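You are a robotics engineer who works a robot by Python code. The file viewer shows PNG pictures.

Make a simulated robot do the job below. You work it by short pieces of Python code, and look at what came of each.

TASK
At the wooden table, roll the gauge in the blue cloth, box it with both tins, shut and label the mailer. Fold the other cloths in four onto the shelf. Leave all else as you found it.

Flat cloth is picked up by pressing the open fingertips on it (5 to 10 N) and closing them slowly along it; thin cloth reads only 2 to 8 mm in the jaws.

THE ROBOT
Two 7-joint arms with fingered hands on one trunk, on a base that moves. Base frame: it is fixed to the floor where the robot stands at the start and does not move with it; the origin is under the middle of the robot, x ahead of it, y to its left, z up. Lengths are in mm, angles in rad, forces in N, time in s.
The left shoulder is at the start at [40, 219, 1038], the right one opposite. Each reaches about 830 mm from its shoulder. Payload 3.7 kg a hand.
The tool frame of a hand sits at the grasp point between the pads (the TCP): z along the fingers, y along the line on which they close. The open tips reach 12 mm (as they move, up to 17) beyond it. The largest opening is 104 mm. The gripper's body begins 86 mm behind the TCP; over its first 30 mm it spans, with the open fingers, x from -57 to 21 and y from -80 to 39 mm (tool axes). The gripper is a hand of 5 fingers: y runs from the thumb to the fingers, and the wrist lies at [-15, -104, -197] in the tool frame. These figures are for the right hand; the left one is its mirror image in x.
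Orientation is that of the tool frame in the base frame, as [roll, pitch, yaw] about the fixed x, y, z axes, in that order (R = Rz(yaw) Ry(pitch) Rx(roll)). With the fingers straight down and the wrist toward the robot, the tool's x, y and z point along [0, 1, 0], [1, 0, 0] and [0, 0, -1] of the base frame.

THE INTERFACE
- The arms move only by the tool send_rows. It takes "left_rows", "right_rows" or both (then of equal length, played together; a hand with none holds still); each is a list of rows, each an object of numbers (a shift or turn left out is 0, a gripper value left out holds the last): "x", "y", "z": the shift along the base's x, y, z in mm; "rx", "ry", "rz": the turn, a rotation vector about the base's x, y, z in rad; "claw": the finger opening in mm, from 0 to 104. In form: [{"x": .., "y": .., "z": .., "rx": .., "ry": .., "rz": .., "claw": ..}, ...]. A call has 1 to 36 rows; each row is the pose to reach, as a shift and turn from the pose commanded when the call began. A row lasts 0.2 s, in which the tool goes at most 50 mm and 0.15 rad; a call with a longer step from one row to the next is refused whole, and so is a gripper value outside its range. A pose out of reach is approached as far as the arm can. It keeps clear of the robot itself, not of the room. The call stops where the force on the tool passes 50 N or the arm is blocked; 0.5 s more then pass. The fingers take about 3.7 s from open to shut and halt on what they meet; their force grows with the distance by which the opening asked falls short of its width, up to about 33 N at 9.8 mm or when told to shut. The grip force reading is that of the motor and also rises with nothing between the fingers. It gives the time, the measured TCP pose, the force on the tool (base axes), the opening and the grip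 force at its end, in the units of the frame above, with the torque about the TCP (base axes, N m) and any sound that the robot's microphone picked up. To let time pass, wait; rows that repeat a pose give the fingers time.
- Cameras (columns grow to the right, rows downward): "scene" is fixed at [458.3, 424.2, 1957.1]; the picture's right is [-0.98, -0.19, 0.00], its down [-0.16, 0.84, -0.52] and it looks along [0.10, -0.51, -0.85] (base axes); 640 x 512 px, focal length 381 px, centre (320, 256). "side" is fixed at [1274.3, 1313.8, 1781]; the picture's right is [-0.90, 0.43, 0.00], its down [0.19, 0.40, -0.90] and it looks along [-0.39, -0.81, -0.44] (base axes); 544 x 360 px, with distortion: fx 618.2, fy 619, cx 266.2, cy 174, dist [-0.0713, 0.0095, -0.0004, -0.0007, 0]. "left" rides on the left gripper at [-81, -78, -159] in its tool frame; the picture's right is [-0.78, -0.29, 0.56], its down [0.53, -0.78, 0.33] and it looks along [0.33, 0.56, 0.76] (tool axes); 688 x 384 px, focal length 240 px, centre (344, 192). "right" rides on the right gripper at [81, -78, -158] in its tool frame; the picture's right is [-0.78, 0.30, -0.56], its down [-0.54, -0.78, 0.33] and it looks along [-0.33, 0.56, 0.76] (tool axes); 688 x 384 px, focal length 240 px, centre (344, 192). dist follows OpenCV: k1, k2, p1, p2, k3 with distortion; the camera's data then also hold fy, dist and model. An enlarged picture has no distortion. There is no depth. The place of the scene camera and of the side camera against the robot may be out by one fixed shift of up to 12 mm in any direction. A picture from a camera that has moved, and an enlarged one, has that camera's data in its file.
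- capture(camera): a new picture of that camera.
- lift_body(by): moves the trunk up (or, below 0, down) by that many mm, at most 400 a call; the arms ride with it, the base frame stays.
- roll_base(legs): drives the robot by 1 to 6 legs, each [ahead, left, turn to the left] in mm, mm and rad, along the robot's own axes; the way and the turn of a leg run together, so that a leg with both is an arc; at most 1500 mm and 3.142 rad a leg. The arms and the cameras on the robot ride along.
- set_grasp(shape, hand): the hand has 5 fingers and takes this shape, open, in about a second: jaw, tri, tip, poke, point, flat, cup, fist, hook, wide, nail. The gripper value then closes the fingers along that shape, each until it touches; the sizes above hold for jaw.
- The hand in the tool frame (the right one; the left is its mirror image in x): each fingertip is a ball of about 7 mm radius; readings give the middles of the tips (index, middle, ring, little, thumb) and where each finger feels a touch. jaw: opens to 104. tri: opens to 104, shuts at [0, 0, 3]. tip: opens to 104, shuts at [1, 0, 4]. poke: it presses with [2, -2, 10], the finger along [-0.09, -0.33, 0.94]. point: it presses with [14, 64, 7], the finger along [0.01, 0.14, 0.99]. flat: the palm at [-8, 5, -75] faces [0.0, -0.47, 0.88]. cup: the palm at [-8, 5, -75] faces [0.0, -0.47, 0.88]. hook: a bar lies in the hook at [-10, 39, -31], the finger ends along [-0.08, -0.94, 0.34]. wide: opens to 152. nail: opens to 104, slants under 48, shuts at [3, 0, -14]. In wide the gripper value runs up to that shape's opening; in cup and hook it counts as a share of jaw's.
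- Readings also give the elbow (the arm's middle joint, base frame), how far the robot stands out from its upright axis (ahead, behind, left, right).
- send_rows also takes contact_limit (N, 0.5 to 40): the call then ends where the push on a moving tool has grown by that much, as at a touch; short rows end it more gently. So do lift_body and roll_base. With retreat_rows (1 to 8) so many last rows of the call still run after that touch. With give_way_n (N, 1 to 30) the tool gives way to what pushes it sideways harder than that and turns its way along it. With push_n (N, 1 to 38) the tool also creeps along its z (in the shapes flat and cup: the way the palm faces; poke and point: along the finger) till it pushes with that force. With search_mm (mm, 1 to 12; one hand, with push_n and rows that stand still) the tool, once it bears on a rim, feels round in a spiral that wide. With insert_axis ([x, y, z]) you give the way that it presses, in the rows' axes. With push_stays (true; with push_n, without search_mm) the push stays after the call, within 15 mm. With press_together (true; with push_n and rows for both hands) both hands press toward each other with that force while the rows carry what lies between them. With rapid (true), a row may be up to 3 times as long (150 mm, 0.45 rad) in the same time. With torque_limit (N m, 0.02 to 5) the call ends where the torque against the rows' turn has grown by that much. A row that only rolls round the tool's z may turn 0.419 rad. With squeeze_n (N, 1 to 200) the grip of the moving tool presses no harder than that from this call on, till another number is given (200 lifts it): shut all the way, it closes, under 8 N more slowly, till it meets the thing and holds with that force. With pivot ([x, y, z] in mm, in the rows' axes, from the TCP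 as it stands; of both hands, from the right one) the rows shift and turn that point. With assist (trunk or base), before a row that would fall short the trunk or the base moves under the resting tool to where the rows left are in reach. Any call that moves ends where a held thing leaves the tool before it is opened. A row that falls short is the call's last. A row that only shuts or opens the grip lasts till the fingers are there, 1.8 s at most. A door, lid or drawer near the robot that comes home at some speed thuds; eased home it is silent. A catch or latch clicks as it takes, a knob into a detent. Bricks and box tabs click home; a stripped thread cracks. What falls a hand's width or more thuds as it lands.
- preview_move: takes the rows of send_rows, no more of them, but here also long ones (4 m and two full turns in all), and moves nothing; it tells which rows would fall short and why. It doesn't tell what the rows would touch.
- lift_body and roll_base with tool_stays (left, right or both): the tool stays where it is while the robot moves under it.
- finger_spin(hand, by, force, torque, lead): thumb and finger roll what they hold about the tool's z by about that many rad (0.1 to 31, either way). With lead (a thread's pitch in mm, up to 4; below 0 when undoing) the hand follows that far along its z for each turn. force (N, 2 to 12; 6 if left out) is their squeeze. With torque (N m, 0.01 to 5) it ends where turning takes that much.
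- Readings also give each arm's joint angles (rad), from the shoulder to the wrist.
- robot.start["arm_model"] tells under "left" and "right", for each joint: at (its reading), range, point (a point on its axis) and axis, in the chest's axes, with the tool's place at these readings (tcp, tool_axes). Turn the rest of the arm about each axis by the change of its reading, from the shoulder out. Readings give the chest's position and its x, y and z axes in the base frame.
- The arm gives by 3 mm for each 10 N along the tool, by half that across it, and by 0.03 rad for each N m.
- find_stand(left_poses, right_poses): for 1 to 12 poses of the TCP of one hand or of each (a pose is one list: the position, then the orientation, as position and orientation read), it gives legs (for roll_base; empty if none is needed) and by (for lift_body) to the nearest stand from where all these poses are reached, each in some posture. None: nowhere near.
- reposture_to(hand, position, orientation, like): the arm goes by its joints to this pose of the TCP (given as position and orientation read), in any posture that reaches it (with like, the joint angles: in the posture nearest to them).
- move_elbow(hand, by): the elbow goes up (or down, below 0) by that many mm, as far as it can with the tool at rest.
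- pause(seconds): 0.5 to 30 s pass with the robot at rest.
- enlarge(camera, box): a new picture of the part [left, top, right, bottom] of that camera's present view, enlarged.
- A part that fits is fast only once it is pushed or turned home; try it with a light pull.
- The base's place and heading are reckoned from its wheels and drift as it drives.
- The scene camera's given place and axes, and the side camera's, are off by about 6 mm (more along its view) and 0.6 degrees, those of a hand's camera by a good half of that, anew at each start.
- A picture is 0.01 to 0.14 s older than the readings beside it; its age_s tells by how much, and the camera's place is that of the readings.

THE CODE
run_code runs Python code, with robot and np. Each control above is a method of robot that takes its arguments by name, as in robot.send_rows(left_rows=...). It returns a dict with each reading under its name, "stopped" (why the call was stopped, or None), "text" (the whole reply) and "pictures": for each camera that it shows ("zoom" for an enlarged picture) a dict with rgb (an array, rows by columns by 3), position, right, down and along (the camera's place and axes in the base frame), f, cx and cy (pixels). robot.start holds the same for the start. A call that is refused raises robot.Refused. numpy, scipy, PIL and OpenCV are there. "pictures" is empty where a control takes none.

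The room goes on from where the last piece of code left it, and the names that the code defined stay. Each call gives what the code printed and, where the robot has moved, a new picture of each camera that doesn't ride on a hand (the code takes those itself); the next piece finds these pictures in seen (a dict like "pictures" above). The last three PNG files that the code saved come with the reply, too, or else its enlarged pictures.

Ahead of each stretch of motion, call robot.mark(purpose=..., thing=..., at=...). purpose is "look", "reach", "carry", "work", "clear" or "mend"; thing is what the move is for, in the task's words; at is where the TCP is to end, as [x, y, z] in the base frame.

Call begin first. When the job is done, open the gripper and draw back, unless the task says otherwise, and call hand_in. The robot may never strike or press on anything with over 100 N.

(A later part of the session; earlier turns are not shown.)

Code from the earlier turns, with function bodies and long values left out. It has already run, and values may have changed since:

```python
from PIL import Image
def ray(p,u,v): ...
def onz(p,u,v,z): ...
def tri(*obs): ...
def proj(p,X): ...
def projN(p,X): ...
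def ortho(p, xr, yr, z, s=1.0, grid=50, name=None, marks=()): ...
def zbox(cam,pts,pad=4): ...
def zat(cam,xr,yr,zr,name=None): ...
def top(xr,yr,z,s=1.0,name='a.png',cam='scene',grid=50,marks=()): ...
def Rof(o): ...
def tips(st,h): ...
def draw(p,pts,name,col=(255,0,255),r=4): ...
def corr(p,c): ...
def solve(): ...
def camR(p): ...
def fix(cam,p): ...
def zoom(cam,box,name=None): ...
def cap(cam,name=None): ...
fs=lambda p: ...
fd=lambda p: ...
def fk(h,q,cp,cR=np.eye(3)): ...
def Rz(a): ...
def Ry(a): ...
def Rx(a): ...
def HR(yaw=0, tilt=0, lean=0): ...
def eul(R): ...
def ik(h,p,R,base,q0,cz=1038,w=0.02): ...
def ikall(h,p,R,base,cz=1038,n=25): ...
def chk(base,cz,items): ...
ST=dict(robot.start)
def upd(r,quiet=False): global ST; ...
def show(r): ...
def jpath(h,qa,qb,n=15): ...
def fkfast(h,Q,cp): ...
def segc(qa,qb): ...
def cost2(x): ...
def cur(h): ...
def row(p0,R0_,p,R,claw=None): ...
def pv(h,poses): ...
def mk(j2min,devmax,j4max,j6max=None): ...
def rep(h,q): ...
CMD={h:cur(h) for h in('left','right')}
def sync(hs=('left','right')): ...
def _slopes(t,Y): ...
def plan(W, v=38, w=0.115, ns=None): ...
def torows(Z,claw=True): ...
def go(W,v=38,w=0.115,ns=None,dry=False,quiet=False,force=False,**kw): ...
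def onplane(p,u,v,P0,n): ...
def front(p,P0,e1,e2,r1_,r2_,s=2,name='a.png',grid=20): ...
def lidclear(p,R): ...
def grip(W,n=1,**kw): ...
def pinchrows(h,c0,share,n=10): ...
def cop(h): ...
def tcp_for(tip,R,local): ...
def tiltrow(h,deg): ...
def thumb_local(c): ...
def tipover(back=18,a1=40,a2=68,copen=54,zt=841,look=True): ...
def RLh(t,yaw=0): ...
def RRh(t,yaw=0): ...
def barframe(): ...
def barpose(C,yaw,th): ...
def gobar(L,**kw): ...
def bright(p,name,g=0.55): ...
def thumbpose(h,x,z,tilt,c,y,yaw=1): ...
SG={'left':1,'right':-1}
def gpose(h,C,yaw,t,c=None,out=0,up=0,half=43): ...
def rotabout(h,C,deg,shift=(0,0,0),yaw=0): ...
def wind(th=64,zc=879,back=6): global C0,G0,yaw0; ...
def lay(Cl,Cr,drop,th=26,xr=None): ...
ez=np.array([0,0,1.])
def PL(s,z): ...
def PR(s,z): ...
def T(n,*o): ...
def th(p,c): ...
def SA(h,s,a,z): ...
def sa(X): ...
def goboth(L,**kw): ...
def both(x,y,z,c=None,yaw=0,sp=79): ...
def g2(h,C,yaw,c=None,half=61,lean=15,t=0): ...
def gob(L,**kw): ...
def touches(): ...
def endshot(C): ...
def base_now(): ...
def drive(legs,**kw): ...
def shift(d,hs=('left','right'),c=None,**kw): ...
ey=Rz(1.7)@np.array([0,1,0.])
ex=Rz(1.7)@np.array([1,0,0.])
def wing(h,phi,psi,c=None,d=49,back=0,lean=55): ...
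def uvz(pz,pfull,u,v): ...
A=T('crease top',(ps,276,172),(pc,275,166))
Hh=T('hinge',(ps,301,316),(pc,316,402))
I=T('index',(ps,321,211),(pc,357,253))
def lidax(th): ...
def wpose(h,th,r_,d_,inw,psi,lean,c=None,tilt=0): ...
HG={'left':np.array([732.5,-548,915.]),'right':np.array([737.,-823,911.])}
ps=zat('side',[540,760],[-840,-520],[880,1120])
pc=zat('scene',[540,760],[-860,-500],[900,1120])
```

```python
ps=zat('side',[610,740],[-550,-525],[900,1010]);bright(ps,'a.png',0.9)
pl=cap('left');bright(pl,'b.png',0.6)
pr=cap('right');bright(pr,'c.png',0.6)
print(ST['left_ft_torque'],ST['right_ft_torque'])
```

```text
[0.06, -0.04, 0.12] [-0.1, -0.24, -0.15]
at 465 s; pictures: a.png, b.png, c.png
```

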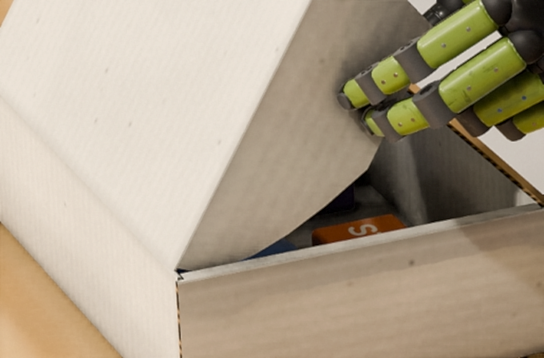

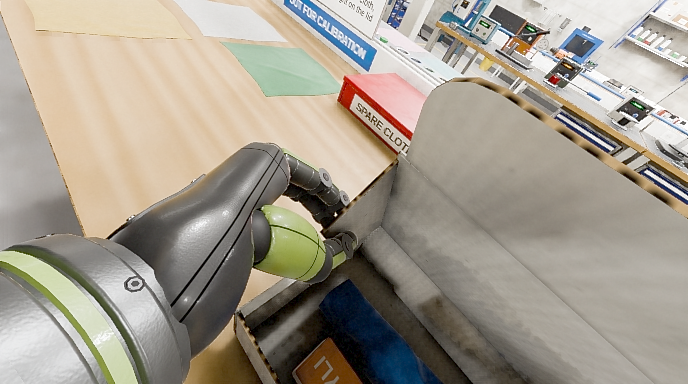

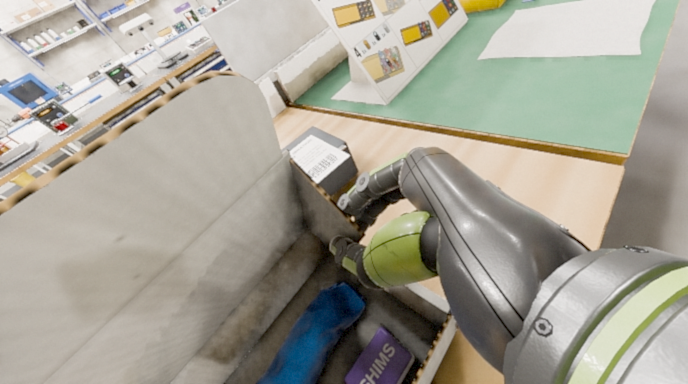

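```python
r=go({h:[wpose(h,44,111,45.5,6,65,55),wpose(h,34,111,45.5,5,64,55)] for h in HG},v=7);touches()
ps=zat('side',[540,760],[-840,-520],[880,1080]);bright(ps,'a.png',0.9)
pc=zat('scene',[520,760],[-860,-500],[900,1080]);bright(pc,'b.png',0.8)
pr=cap('right');bright(pr,'c.png',0.6)
```

```text
t 466.6 stopped: None base [137.4, -686.3, -0.013] chest [138.3, -688.2, 1108.2]
  left [611.3, -554.7, 943.1] [3.136, 0.965, 2.712] F [-1.9, 1.2, 1.7] w 7.8 8.8 q [ 1.4   0.68 -1.67  2.38  0.29 -1.96  3.01] elb [437.0, -288.0, 1060.9]
  right [615.4, -824.6, 938.3] [3.139, -0.967, 0.484] F [-1.2, -2.4, 2.2] w 10.4 8.1 q [ 1.43  0.71 -1.72  2.37  0.27 -1.84  3.  ] elb [422.9, -1102.1, 1070.9]
  | left_touch: [[-9.1, 7.4, 5.4], [5.7, 5.3, 8.6], -, -, [0.6, -2.6, -0.3]]
  | right_touch: [[10.0, 7.2, 5.0], -, -, -, [0.1, -2.1, -0.3]]
  | left joints allow a turn about the tool's z of: [2.793, -0.175]
  | right joints allow a turn about the tool's z of: [0.349, -2.793]
left [[623.1, -551.9, 947.5], [617.0, -551.4, 933.5], [609.7, -556.8, 942.8]]
right [[627.4, -826.4, 943.7], [614.3, -822.8, 938.5]]
at 467 s; pictures: scene, side, a.png, b.png, c.png
```

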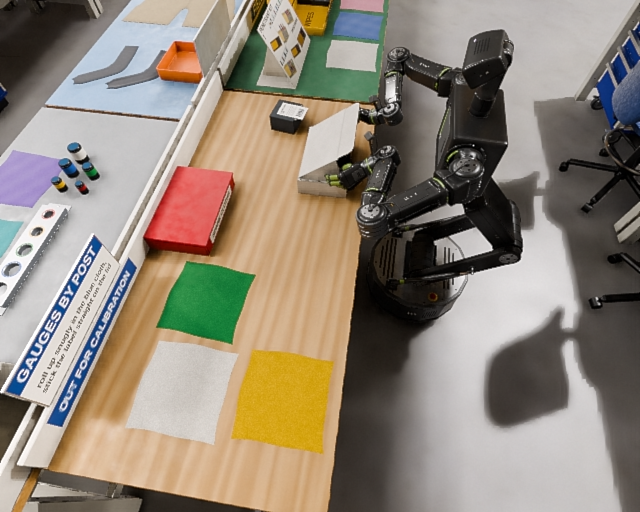

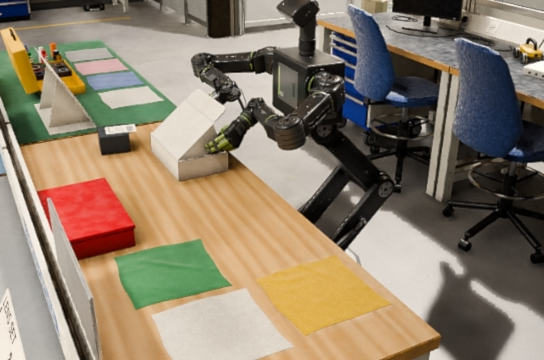

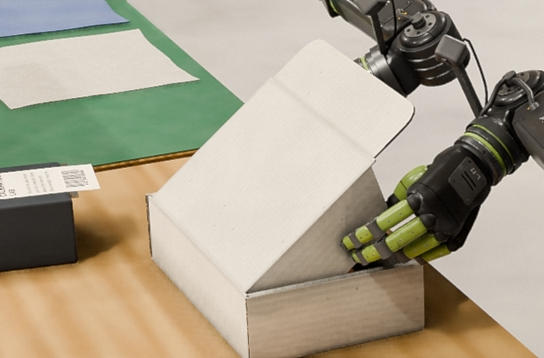

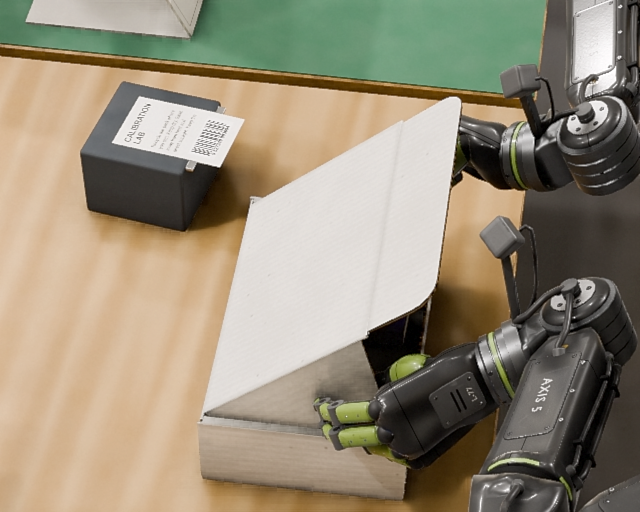

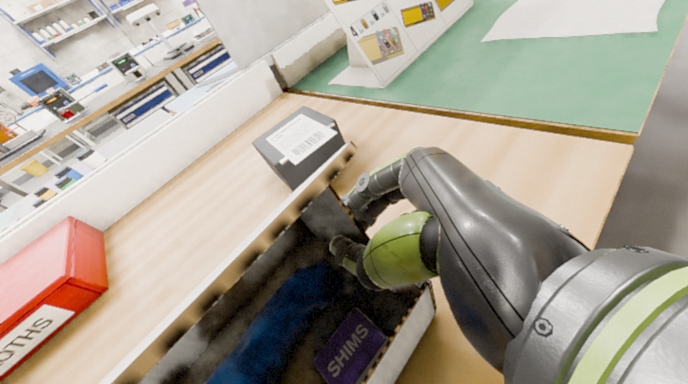

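```python
def Rvec(z,y):
    z=np.array(z,float);z/=np.linalg.norm(z);y=np.array(y,float);y-=z*(y@z);y/=np.linalg.norm(y);return np.stack([np.cross(y,z),y,z],1)
er,ed=lidax(38)
RP=Rz(1.7)@Rvec((0,-np.cos(np.radians(35)),-np.sin(np.radians(35))),(np.sin(np.radians(38)),0,np.cos(np.radians(38))))
def prop(tip,c): return (tcp_for(tip,RP,thumb_local(c)),RP,c)
p0,R0_=CMD['left']
WL=[(p0,R0_,22),(p0+er*36+ez*2,HR(60,0,55),22),(p0+er*68+ey*6,HR(46,0,55),24),(p0+er*66+ey*55,HR(18,-8,55),50),(np.array([608,-485,975.]),HR(-10,-15,52),85),prop((592,-500,930),104)]
print(np.round(WL[-1][0]),eul(RP))
ok=go({'left':WL},ns=[2,2,2,1,1,1],v=22,w=0.12,dry=True)
```

```text
[ 634. -521.  967.] [2.34 0.6  0.53]
rows 22 left hand would fall short: row 5, 6, 7, 8, 9, 10, 11, 12, 13, 14, 15, 16, 17, 18 (row 5: joint 4 at its end (1 is at the shoulder); short by 16.0 mm and 0.07 rad; another posture of the arm reaches the last pose; with assist the robot looks for a place from which the rows are in reach)
left fingertips at the last pose, as now bent (base frame): [[636.0, -531.0, 976.0], [646.0, -524.0, 964.0], [647.0, -455.0, 988.0], [654.0, -445.0, 983.0], [629.0, -519.0, 962.0]]
at 467 s; pictures: scene, side
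```

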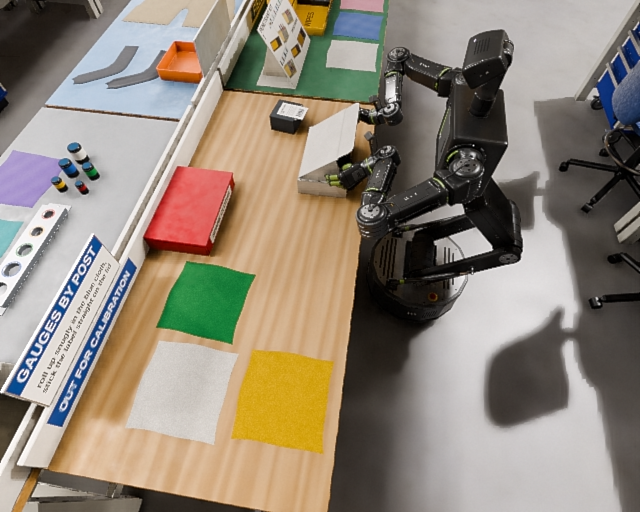

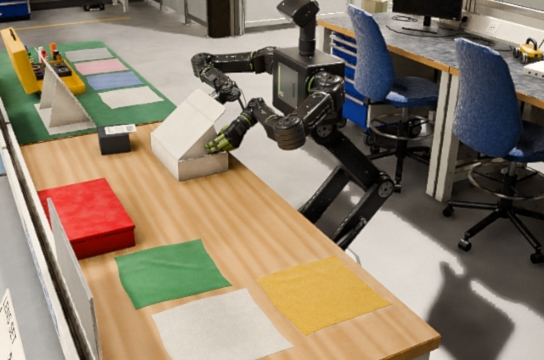

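```python
robot.mark(purpose='work',thing='mailer',at=[611,-555,943])
r=drive([[-90,0,0]],tool_stays='both');touches()
p0,R0_=CMD['left']
WL=[(p0,R0_,22),(p0+er*36+ez*2,HR(60,0,55),22),(p0+er*68+ey*6,HR(46,0,55),24),(p0+er*66+ey*55,HR(18,-8,55),50),(np.array([608,-485,975.]),HR(-10,-15,52),85),prop((592,-500,930),104)]
ok=go({'left':WL},ns=[2,2,2,1,1,1],v=22,w=0.12,dry=True)
ps=zat('side',[540,760],[-840,-520],[880,1080]);bright(ps,'a.png',0.9)
```

```text
t 469.1 stopped: None base [46.2, -687.3, -0.011] chest [47.8, -686.9, 1106.5]
  left [610.5, -553.7, 942.1] [3.136, 0.962, 2.714] F [-0.6, 1.4, 1.1] w 8.7 7.8 q [ 1.43  0.66 -1.63  2.07  0.32 -1.7   2.9 ] elb [351.0, -292.8, 1069.0]
  right [615.0, -823.0, 937.7] [3.132, -0.967, 0.491] F [-0.6, -2.7, 1.3] w 8.1 7.5 q [ 1.46  0.67 -1.68  2.05  0.31 -1.58  2.88] elb [340.0, -1091.0, 1076.2]
  | left_touch: [[-9.9, 7.5, 5.8], [4.7, 6.1, 9.9], -, -, [-0.3, -1.0, -0.6]]
  | right_touch: [[10.3, 6.5, 6.1], -, -, -, [0.0, -1.5, -0.5]]
left [[623.1, -551.2, 946.9], [618.0, -550.3, 932.6], [609.8, -554.5, 942.7]]
right [[627.6, -823.7, 942.8], [613.9, -821.9, 938.0]]
rows 22 every row is in reach
at 469 s; pictures: scene, side, a.png
```

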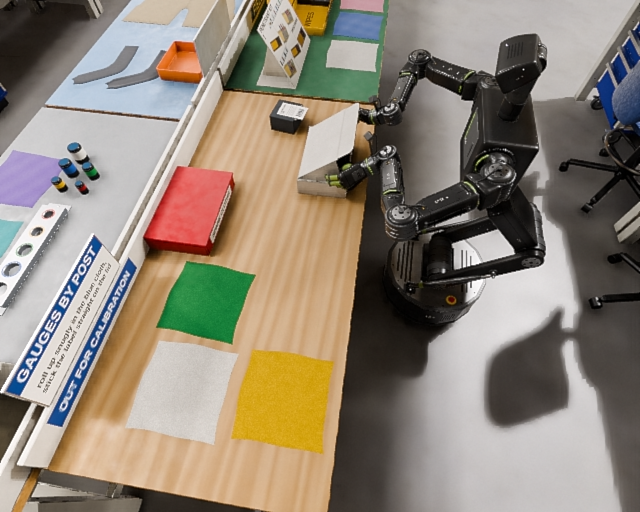

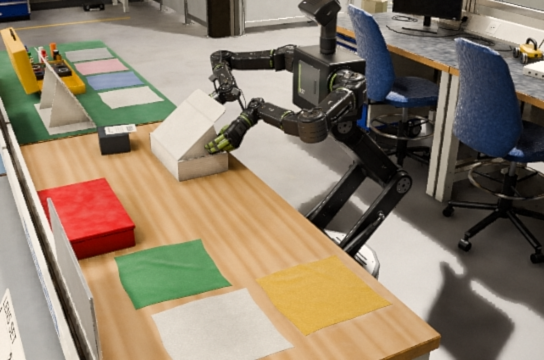

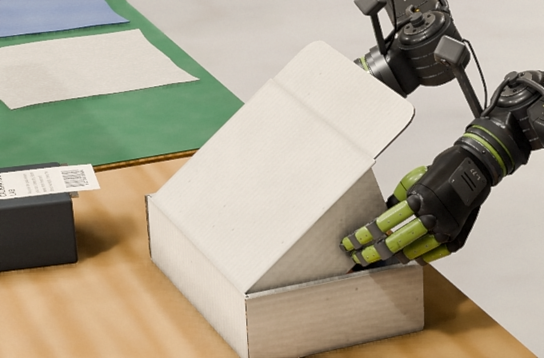

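```python
robot.mark(purpose='reach',thing='mailer',at=[634,-521,967])
r=go({'left':WL},ns=[3,2,2,1,1,1],v=22,w=0.12,squeeze_n=200);touches()
ps=zat('side',[540,760],[-620,-480],[880,1080]);bright(ps,'a.png',0.9)
pl=cap('left');bright(pl,'b.png',0.8)
pc=zat('scene',[520,760],[-700,-440],[900,1080]);bright(pc,'c.png',0.8)
```

```text
t 476.2 stopped: None base [46.4, -687.3, -0.011] chest [48.3, -686.7, 1106.4]
  left [634.2, -520.5, 966.2] [2.335, 0.602, 0.527] F [0.1, -0.2, -0.2] w 96.9 0.1 q [ 0.88  0.79 -0.69  1.3   2.33 -0.89 -0.66] elb [280.1, -254.0, 970.0]
  right [615.1, -823.0, 938.7] [3.133, -0.967, 0.487] F [0.7, -2.7, 1.6] w 7.0 8.7 q [ 1.46  0.67 -1.68  2.06  0.31 -1.59  2.88] elb [340.0, -1090.8, 1075.1]
  | right_touch: [[10.4, 6.2, 6.4], [-6.8, 2.3, 5.3], -, -, [0.4, -1.8, -0.9]]
  | left joints allow a turn about the tool's z of: [0.873, -3.142]
left None
right [[627.9, -823.3, 943.7], [616.6, -824.8, 930.1], [613.8, -821.6, 939.5]]
at 477 s; pictures: scene, side, a.png, b.png, c.png
```

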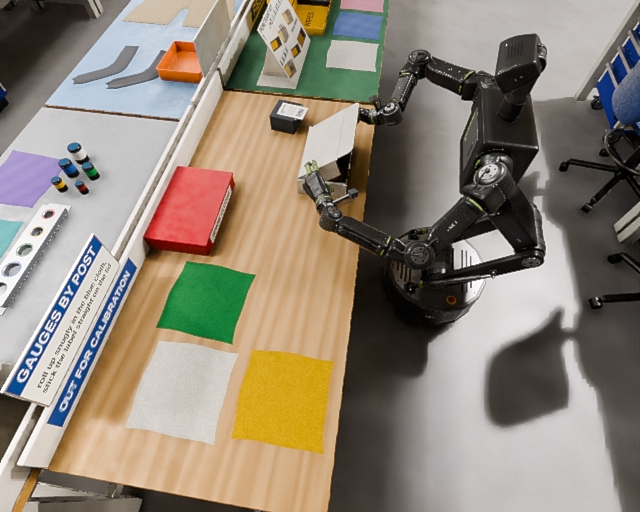

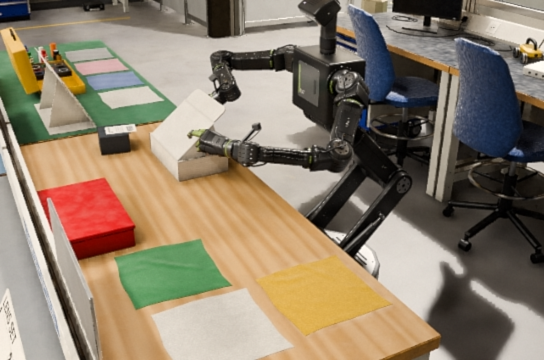

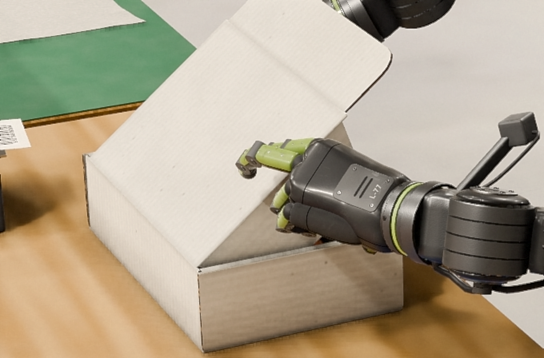

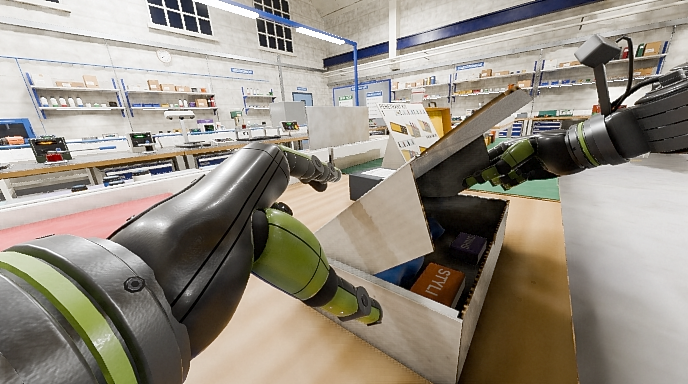

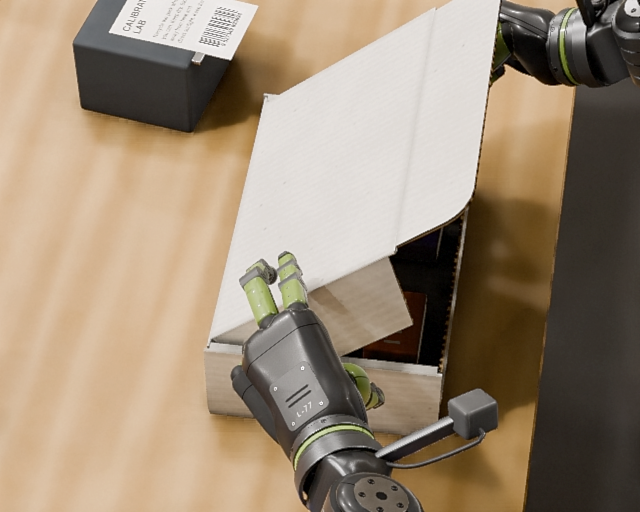

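```python
pl2=zoom('left',[300,70,560,350])
front(pl2,np.array([0,-546-21.5,0.]),np.array([-1,-0.0297,0])*1.0,ez,[-760,-500],[890,1090],2.6,'a.png',20)
print(tips(ST,'left').round(1))
P0=np.array([730,-546,916.])
T('FL',(pl,462,319),(pc,441,372));T('wing corner',(pl,433,250),(pc,413,324));T('crease',(pl,411,166),(pc,389,256))
print('FL side/scene',tri((ps,403,236),(pc,441,372)) ,'FL left cam',onz(pl,462,319,916).round(1))
```

```text
[[ 668.2 -549.9 1003.7]
 [ 682.4 -542.9  994. ]
 [ 646.1 -462.5  978.7]
 [ 651.8 -450.4  975.9]
 [ 592.6 -498.2  930.6]]
FL [ 542. -522.  935.] [1.6, 1.6] dist from pinch 190
wing corner [ 568. -536.  967.] [1.6, 1.6] dist from pinch 170
crease [ 590. -547. 1020.] [1.2, 1.2] dist from pinch 175
FL side/scene (array([ 543.22, -538.55,  912.49]), [2.8, 2.8]) FL left cam [ 546.3 -545.   916. ]
at 479 s; pictures: a.png
```

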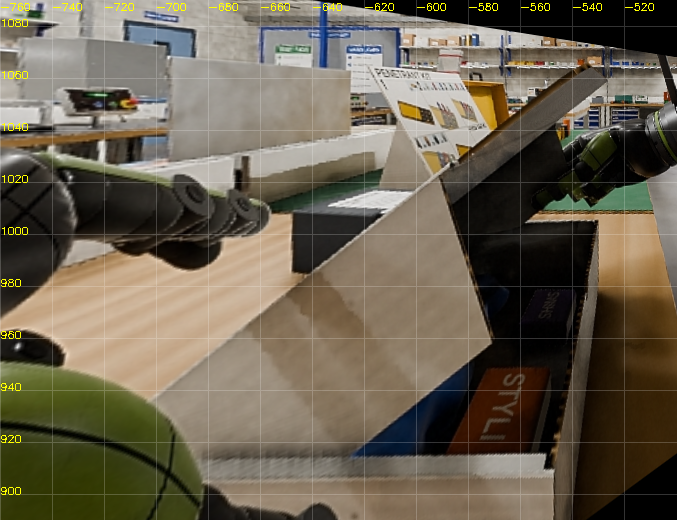

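```python
TP=np.array([589,-561,929.])
robot.mark(purpose='reach',thing='mailer',at=[float(v) for v in prop(TP,80)[0]])
r=go({'left':[prop((584,-535,930),104),prop(TP,104)]},v=14,contact_limit=4)
assert not r['stopped']
r=go({'left':[prop(TP,82)]},ns=[4]);touches();print(tips(ST,'left').round(1))
pl=zoom('left',[250,90,520,350]);bright(pl,'b.png',0.8)
ps=zat('side',[540,760],[-620,-480],[880,1080]);bright(ps,'a.png',0.9)
```

```text
t 481.6 stopped: None base [46.4, -687.3, -0.011] chest [48.2, -686.6, 1106.6]
  left [630.5, -581.5, 965.8] [2.337, 0.604, 0.528] F [-0.6, 1.0, 0.0] w 97.4 0.0 q [ 0.9   0.74 -0.78  1.4   2.25 -0.73 -0.58] elb [291.0, -267.2, 966.8]
  right [615.2, -823.0, 938.5] [3.133, -0.967, 0.487] F [0.8, -2.8, 1.4] w 7.6 8.0 q [ 1.46  0.67 -1.68  2.05  0.31 -1.59  2.88] elb [340.0, -1090.8, 1075.1]
  | left_touch: [-, -, -, -, [-1.9, -52.1, -8.0]]
  | right_touch: [[10.6, 6.0, 5.7], [-7.4, 2.0, 5.0], -, -, [-1.0, -1.2, -0.5]]
  | left joints allow a turn about the tool's z of: [1.222, -0.524]
t 482.9 stopped: None base [46.5, -687.3, -0.011] chest [47.8, -686.7, 1106.7]
  left [622.8, -578.7, 965.1] [2.322, 0.6, 0.52] F [3.3, -5.0, 8.1] w 35.0 7.0 q [ 0.87  0.76 -0.76  1.44  2.26 -0.72 -0.59] elb [282.8, -262.9, 962.8]
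  right [614.1, -821.3, 936.8] [3.135, -0.965, 0.49] F [-0.2, 2.3, -0.8] w 7.3 7.3 q [ 1.46  0.67 -1.68  2.05  0.31 -1.59  2.88] elb [341.0, -1089.9, 1074.9]
  | left_touch: [[-9.4, 22.4, 7.8], [4.9, 23.5, 9.4], -, -, [-1.6, -9.2, 3.2]]
  | right_touch: [[8.2, 4.7, 5.0], -, -, -, [-2.5, -3.1, -0.3]]
  | left joints allow a turn about the tool's z of: [1.222, -0.349]
left [[631.9, -597.7, 979.5], [643.0, -593.6, 971.2], [615.3, -578.4, 958.7]]
right [[624.1, -821.4, 940.7], [611.2, -819.3, 934.9]]
[[ 635.  -597.2  983.8]
 [ 647.4 -588.   974.5]
 [ 633.6 -514.7  982.3]
 [ 641.4 -505.3  977.9]
 [ 611.5 -574.4  955.6]]
at 483 s; pictures: scene, side, b.png, a.png
```

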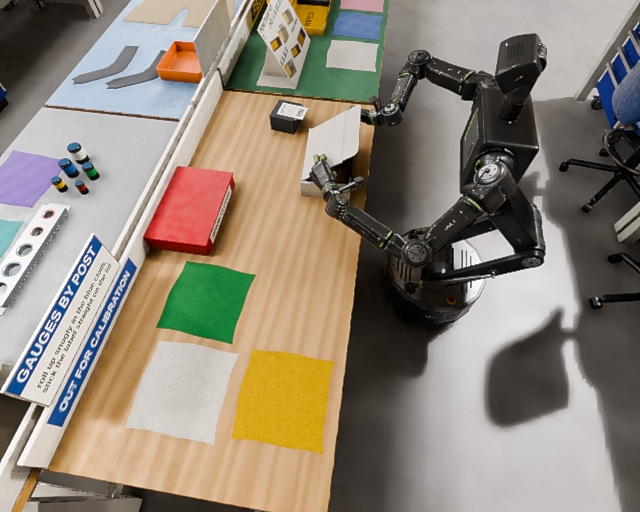

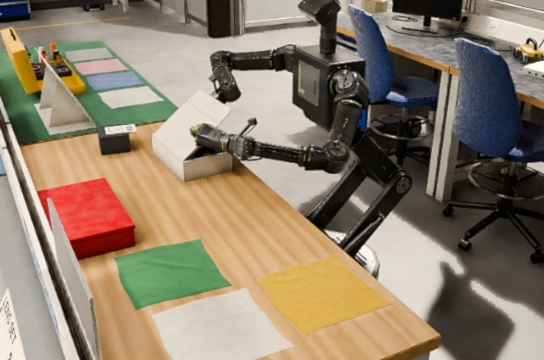

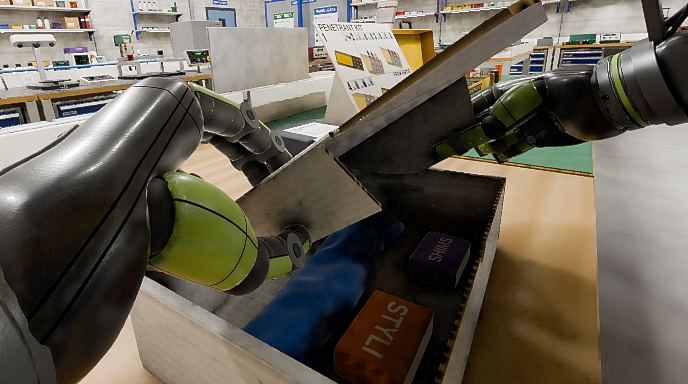

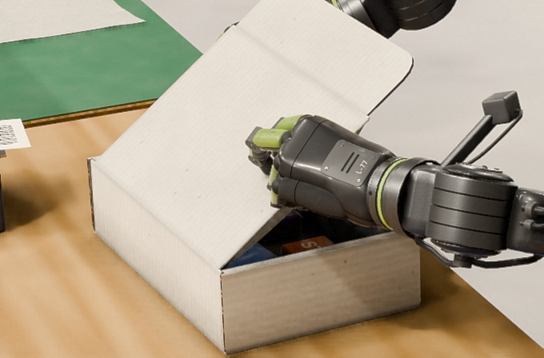

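```python
print(r['text'])
pc=zat('scene',[500,760],[-860,-500],[880,1080]);bright(pc,'b.png',0.9)
ps=zat('side',[520,760],[-840,-520],[850,1080]);bright(ps,'a.png',0.9)
pr=cap('right');bright(pr,'c.png',0.6)
```

```text
time_s: 482.9
left_position: [622.8, -578.7, 965.1]
left_orientation: [2.322, 0.6, 0.52]
left_contact_force: [3.3, -5.0, 8.1]
left_ft_torque: [-0.13, -0.11, 0.05]
left_gripper_width: 35.0
left_gripper_force: 7.0
left_shape: tri
left_fingertips: [[-9.4, 26.9, 5.1], [8.5, 26.4, 3.1], [24.3, -6.9, -62.2], [36.2, -7.7, -67.3], [-1.0, -15.3, 1.5]]
left_touch: [[-9.4, 22.4, 7.8], [4.9, 23.5, 9.4], -, -, [-1.6, -9.2, 3.2]]
left_joint angles: [0.867, 0.757, -0.759, 1.436, 2.262, -0.724, -0.588]
left_elbow: [282.8, -262.9, 962.8]
right_position: [614.1, -821.3, 936.8]
right_orientation: [3.135, -0.965, 0.49]
right_contact_force: [-0.2, 2.3, -0.8]
right_ft_torque: [-0.14, -0.23, -0.14]
right_gripper_width: 7.3
right_gripper_force: 7.3
right_shape: tri
right_fingertips: [[7.1, 8.7, 3.8], [-9.7, 9.1, 3.0], [-25.0, -4.1, -65.2], [-37.2, -4.8, -70.6], [0.1, -8.8, 2.3]]
right_touch: [[8.2, 4.7, 5.0], -, -, -, [-2.5, -3.1, -0.3]]
right_joint angles: [1.456, 0.667, -1.679, 2.053, 0.309, -1.587, 2.882]
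right_elbow: [341.0, -1089.9, 1074.9]
left joints allow a turn about the tool's z of: [1.222, -0.349]
trunk travel left (down, up): [-344.0, 127.0]
robot x, y, heading: [46.5, -687.3, -0.011]
stands out: [630.0, 380.0, 500.0, 470.0]
chest position: [47.8, -686.7, 1106.7]
chest axes: [[0.9999, -0.0123, -0.0016], [0.0123, 0.9999, -0.0001], [0.0016, 0.0001, 1.0]]
at 484 s; pictures: b.png, a.png, c.png
```

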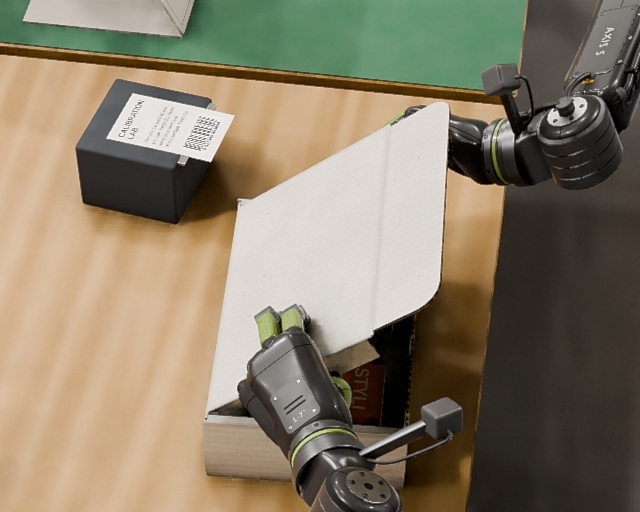

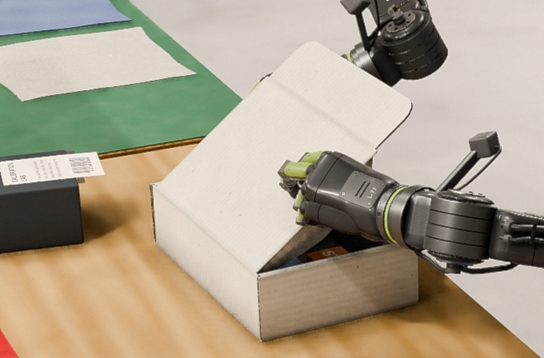

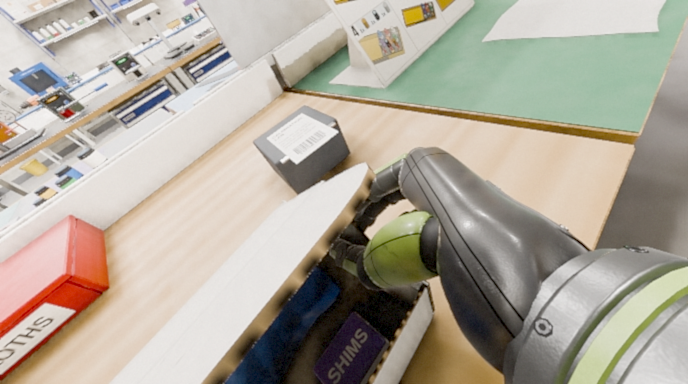

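```python
pc=zat('scene',[480,800],[-900,-470],[840,1050],'a.png')
ps=zat('side',[480,800],[-900,-470],[840,1050],'b.png')
pl=cap('left');pr_=cap('right')
Image.fromarray(np.vstack([pl['rgb'],pr_['rgb']])).save('c.png')
print(pc['rgb'].shape,ps['rgb'].shape)
print(ST['text'])
```

```text
(512, 640, 3) (358, 544, 3)
time_s: 482.9
left_position: [622.8, -578.7, 965.1]
left_orientation: [2.322, 0.6, 0.52]
left_contact_force: [3.3, -5.0, 8.1]
left_ft_torque: [-0.13, -0.11, 0.05]
left_gripper_width: 35.0
left_gripper_force: 7.0
left_shape: tri
left_fingertips: [[-9.4, 26.9, 5.1], [8.5, 26.4, 3.1], [24.3, -6.9, -62.2], [36.2, -7.7, -67.3], [-1.0, -15.3, 1.5]]
left_touch: [[-9.4, 22.4, 7.8], [4.9, 23.5, 9.4], -, -, [-1.6, -9.2, 3.2]]
left_joint angles: [0.867, 0.757, -0.759, 1.436, 2.262, -0.724, -0.588]
left_elbow: [282.8, -262.9, 962.8]
right_position: [614.1, -821.3, 936.8]
right_orientation: [3.135, -0.965, 0.49]
right_contact_force: [-0.2, 2.3, -0.8]
right_ft_torque: [-0.14, -0.23, -0.14]
right_gripper_width: 7.3
right_gripper_force: 7.3
right_shape: tri
right_fingertips: [[7.1, 8.7, 3.8], [-9.7, 9.1, 3.0], [-25.0, -4.1, -65.2], [-37.2, -4.8, -70.6], [0.1, -8.8, 2.3]]
right_touch: [[8.2, 4.7, 5.0], -, -, -, [-2.5, -3.1, -0.3]]
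right_joint angles: [1.456, 0.667, -1.679, 2.053, 0.309, -1.587, 2.882]
right_elbow: [341.0, -1089.9, 1074.9]
left joints allow a turn about the tool's z of: [1.222, -0.349]
trunk travel left (down, up): [-344.0, 127.0]
robot x, y, heading: [46.5, -687.3, -0.011]
stands out: [630.0, 380.0, 500.0, 470.0]
chest position: [47.8, -686.7, 1106.7]
chest axes: [[0.9999, -0.0123, -0.0016], [0.0123, 0.9999, -0.0001], [0.0016, 0.0001, 1.0]]
at 484 s; pictures: a.png, b.png, c.png
```

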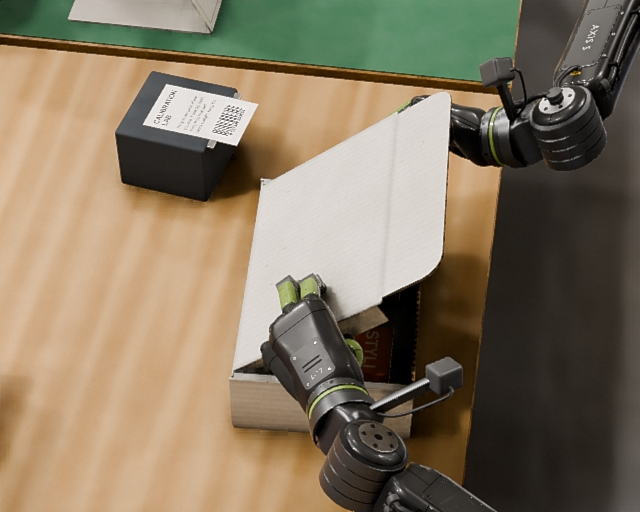

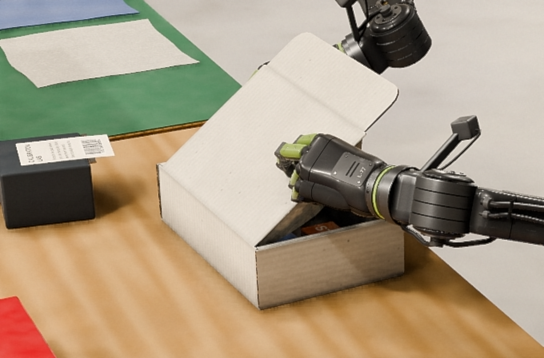

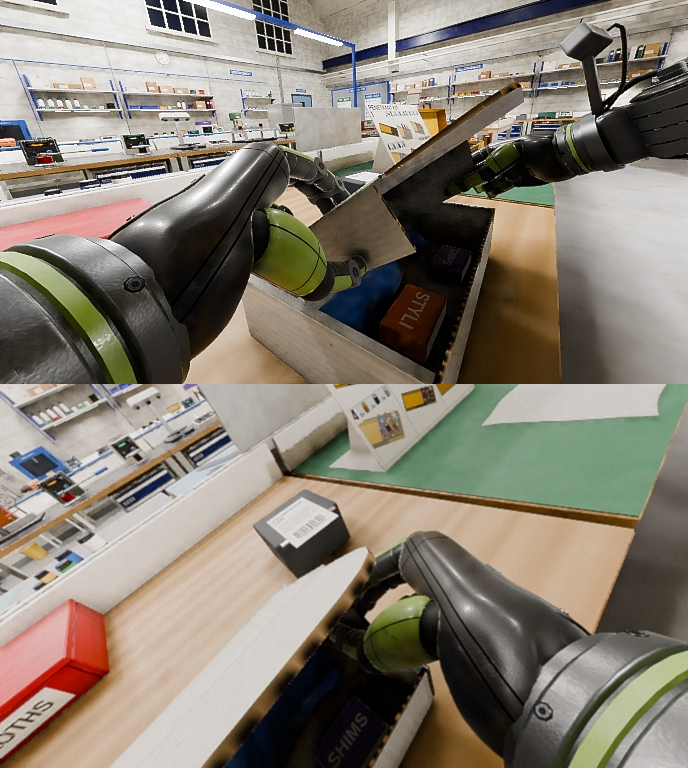

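```python
def TT(n,*o):
    X,e=tri(*o);print(n,X.round(),e);return X
BLt=TT('BLt',(pc,231,374),(ps,256,246))
BLb=TT('BLb',(pc,232,428),(ps,259,308))
FLb=TT('FLb',(pc,410,436),(ps,404,272))
BRt=TT('BRt',(pc,261,180),(ps,157,164))
CL=TT('CL',(pc,381,302),(ps,366,131))
CR=TT('CR',(pc,396,112),(ps,267,66))
print(onz(pc,232,428,840),onz(pc,410,436,840),onz(ps,259,308,840),onz(ps,404,272,840),onz(ps,162,220,840))
Image.fromarray(pl['rgb']).resize((1376,768),Image.LANCZOS).save('a.png')
Image.fromarray(pr_['rgb']).resize((1376,768),Image.LANCZOS).save('b.png')
for h in('left','right'): print(h,tips(ST,h).round())
```

```text
BLt [ 712. -517.  921.] [0.2, 0.2]
BLb [ 713. -512.  846.] [1.3, 1.3]
FLb [ 528. -536.  845.] [0.4, 0.4]
BRt [ 742. -810.  918.] [0.2, 0.2]
CL [ 569. -537. 1027.] [0.9, 0.9]
CR [ 595. -810. 1025.] [2.1, 2.1]
[ 713.53 -515.45  840.  ] [ 528.1  -540.49  840.  ] [ 710.18 -525.32  840.  ] [ 523.83 -544.69  840.  ] [ 740.48 -814.46  840.  ]
left [[ 635. -597.  984.]
 [ 647. -588.  974.]
 [ 634. -515.  982.]
 [ 641. -505.  978.]
 [ 611. -574.  956.]]
right [[ 624. -826.  941.]
 [ 616. -831.  927.]
 [ 552. -849.  953.]
 [ 542. -854.  946.]
 [ 612. -813.  936.]]
at 484 s; pictures: a.png, b.png
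```

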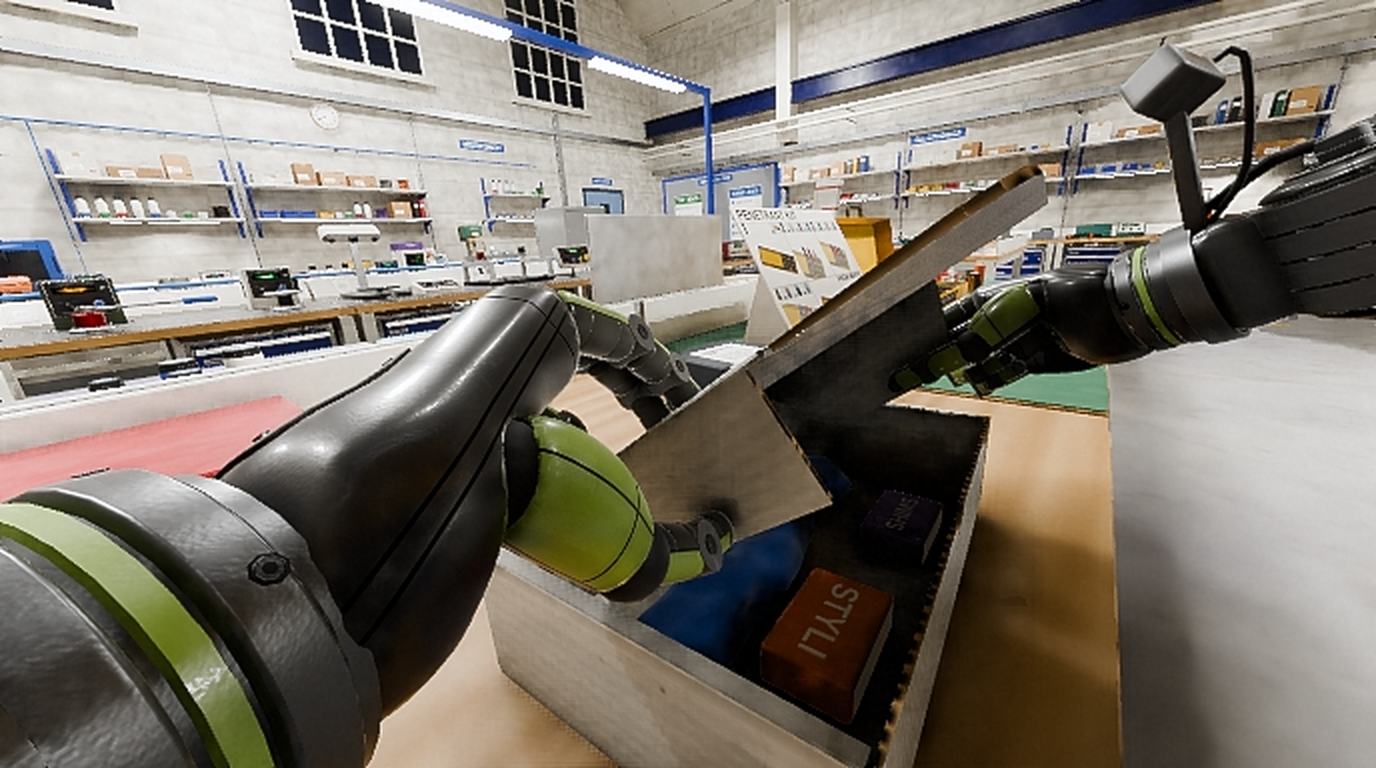

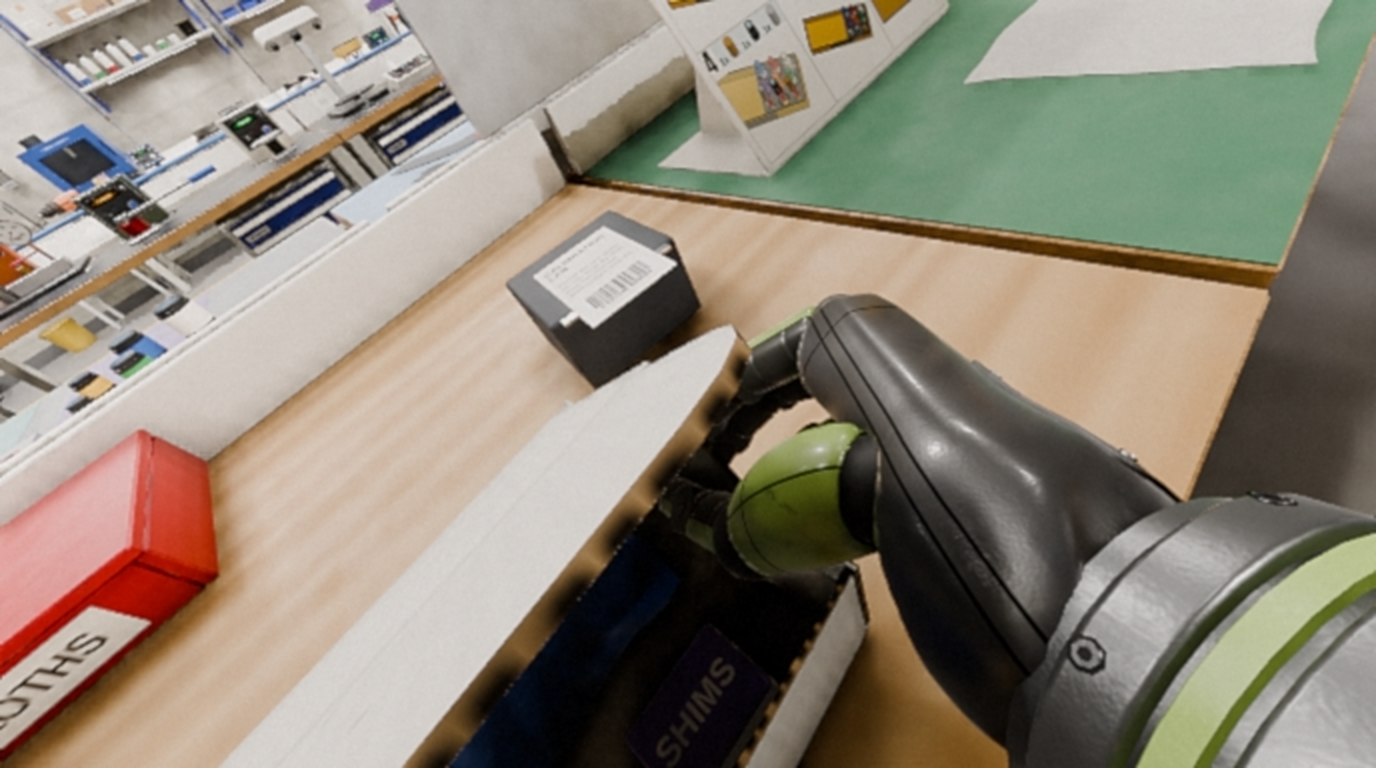

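```python
z1=zoom('left',[400,120,560,240]);bright(z1,'a.png',2.0)
z2=zat('side',[560,730],[-560,-510],[900,1010],'b.png')
z3=zoom('right',[270,180,450,330]);bright(z3,'c.png',2.0)
```

```text
at 484 s; pictures: a.png, b.png, c.png
```

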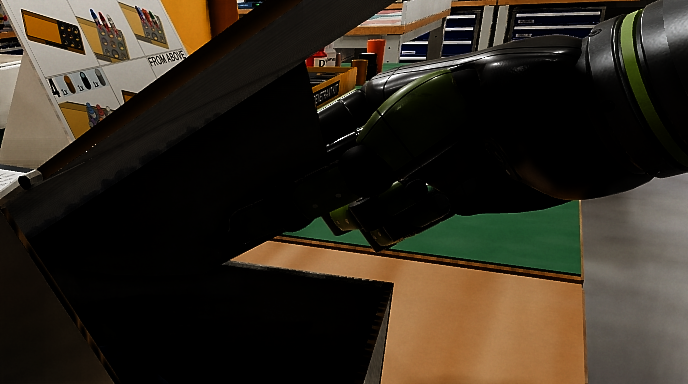

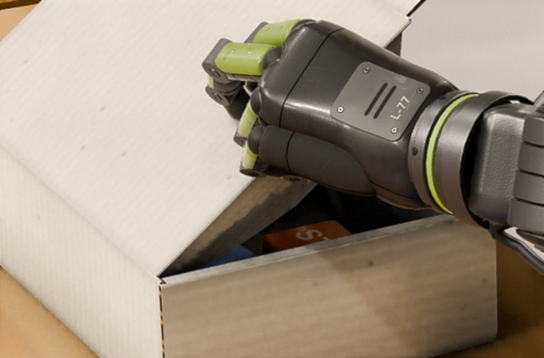

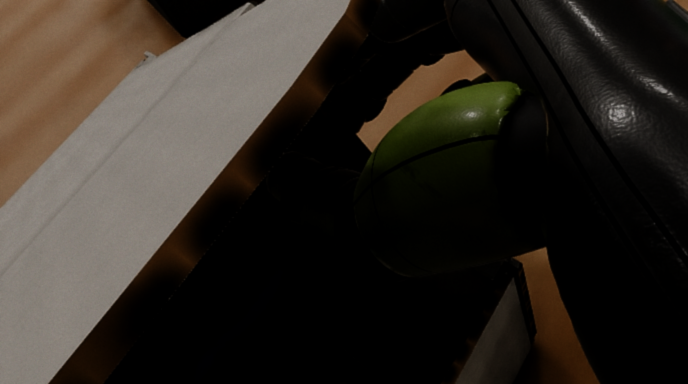

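```python
q1=bright(z1,'a.png',0.45);q3=bright(z3,'c.png',0.45)
YAW=6.0;ux=Rz(YAW)@ex;uy=Rz(YAW)@ey
H0=np.array([727,-663.5,916.])
# right wall plane, world
qq=dict(bright(pl,'b.png',0.5))
front(q1,H0-uy*141+np.array([2,-12,-2])-ez*916,-ux,ez,[-10,220],[860,1060],3,'b.png',20)
```

```text
at 484 s; pictures: a.png, c.png, b.png
```

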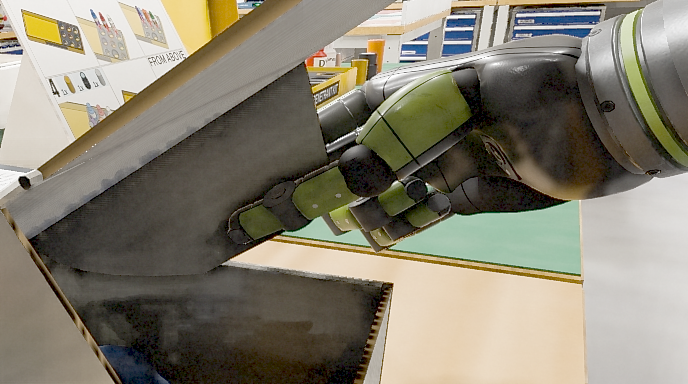

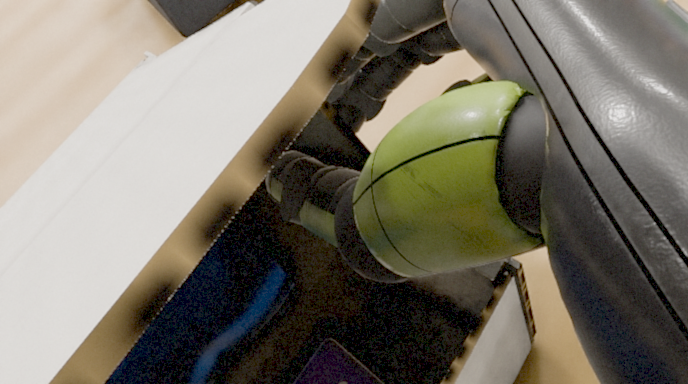

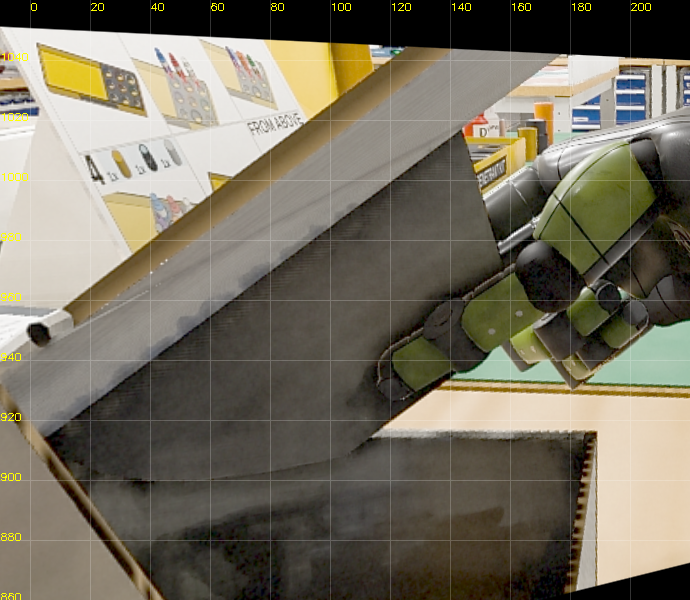

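```python
def line2(pA,a1,a2,pB,b1,b2):
    oA,d1=ray(pA,*a1);_,d2=ray(pA,*a2);oB,e1=ray(pB,*b1);_,e2=ray(pB,*b2)
    nB=np.cross(e1,e2)
    return [oA+d*((oB-oA)@nB)/(d@nB) for d in(d1,d2)]
L=line2(pc,(449,110),(443,245),ps,(312,34),(392,82))
for X in L:
    v=X-H0;print(X.round(),'u',(-v@ux).round(1),'w',(v@uy).round(1),'r',np.hypot(v@ux,v[2]).round(1),'th',np.degrees(np.arctan2(v[2],-v@ux)).round(1))
def lax(th):
    c,s=np.cos(np.radians(th)),np.sin(np.radians(th));return -ux*c+ez*s,-ux*s-ez*c
OFR=np.array([1,-8,-4.]);OFL=np.array([2,-12,-2.])
def handpts(h,p,R,c,shape='tri'):
    m=1 if h=='right' else -1;a=c/2+7.5
    P=[(6,a,3,8),(-11,a,4,8),(6,a*0.6+22,-25,10),(-11,a*0.6+22,-25,10),(6,a*.3+32,-55,11),(-11,a*.3+32,-55,11),(6,25,-90,16),(-40,25,-90,16),(-28,25,-55,11),(-42,20,-60,11),
       (0,-a,2,8),(0,-a*.8-8,-25,11),(2,-a*.5-16,-52,16),(2,-35,-85,22),(-15,-30,-120,38),(-15,-65,-155,42),(81,-78,-158,24),(45,-85,-165,12)]
    return [(p+R@np.array([m*x,y,z]),r) for x,y,z,r in P]
def dlid(X,th,H,r1=248):
    er,ed=lax(th);v=X-H;a=v@er;b=v@uy;n=v@ed
    return np.sqrt(max(0,-a,a-r1)**2+max(0,abs(b)-138)**2+n*n)
sync()
P0r,R0r=CMD['right']
RT=HR(6,-17,0);CT=56
def tuckpose(th,phi,d,R,c=CT,off=8.5,H=None,w=0):
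    H=H0+OFR if H is None else H
    er,ed=lax(th);f=np.radians(phi);t=np.cos(f)*er+np.sin(f)*ed;m=np.sin(f)*er-np.cos(f)*ed
    return (tcp_for(H+uy*w+181*er+d*t+off*m,R,thumb_local(c)),R,c)
Wr=[(P0r-ux*52+ez*10,HR(-54,0,-54),22),(np.array([512,-835,975.]),HR(-40,-5,-44),30),(np.array([490,-815,1045.]),HR(-20,-12,-24),46),(np.array([520,-750,1102.]),HR(0,-16,-6),56),tuckpose(37,0,55,RT,off=24)]
out=plan({'right':Wr},38,0.115,None)
print(Wr[-1][0])
go({'right':Wr},dry=True)
```

```text
[ 540. -775. 1064.] u 200.7 w -85.1 r 249.6 th 36.5
[ 519. -581. 1065.] u 195.0 w 109.5 r 245.4 th 37.4
[ 588.48 -691.36 1086.25]
rows 17 every row is in reach
at 484 s; pictures: scene, side
```

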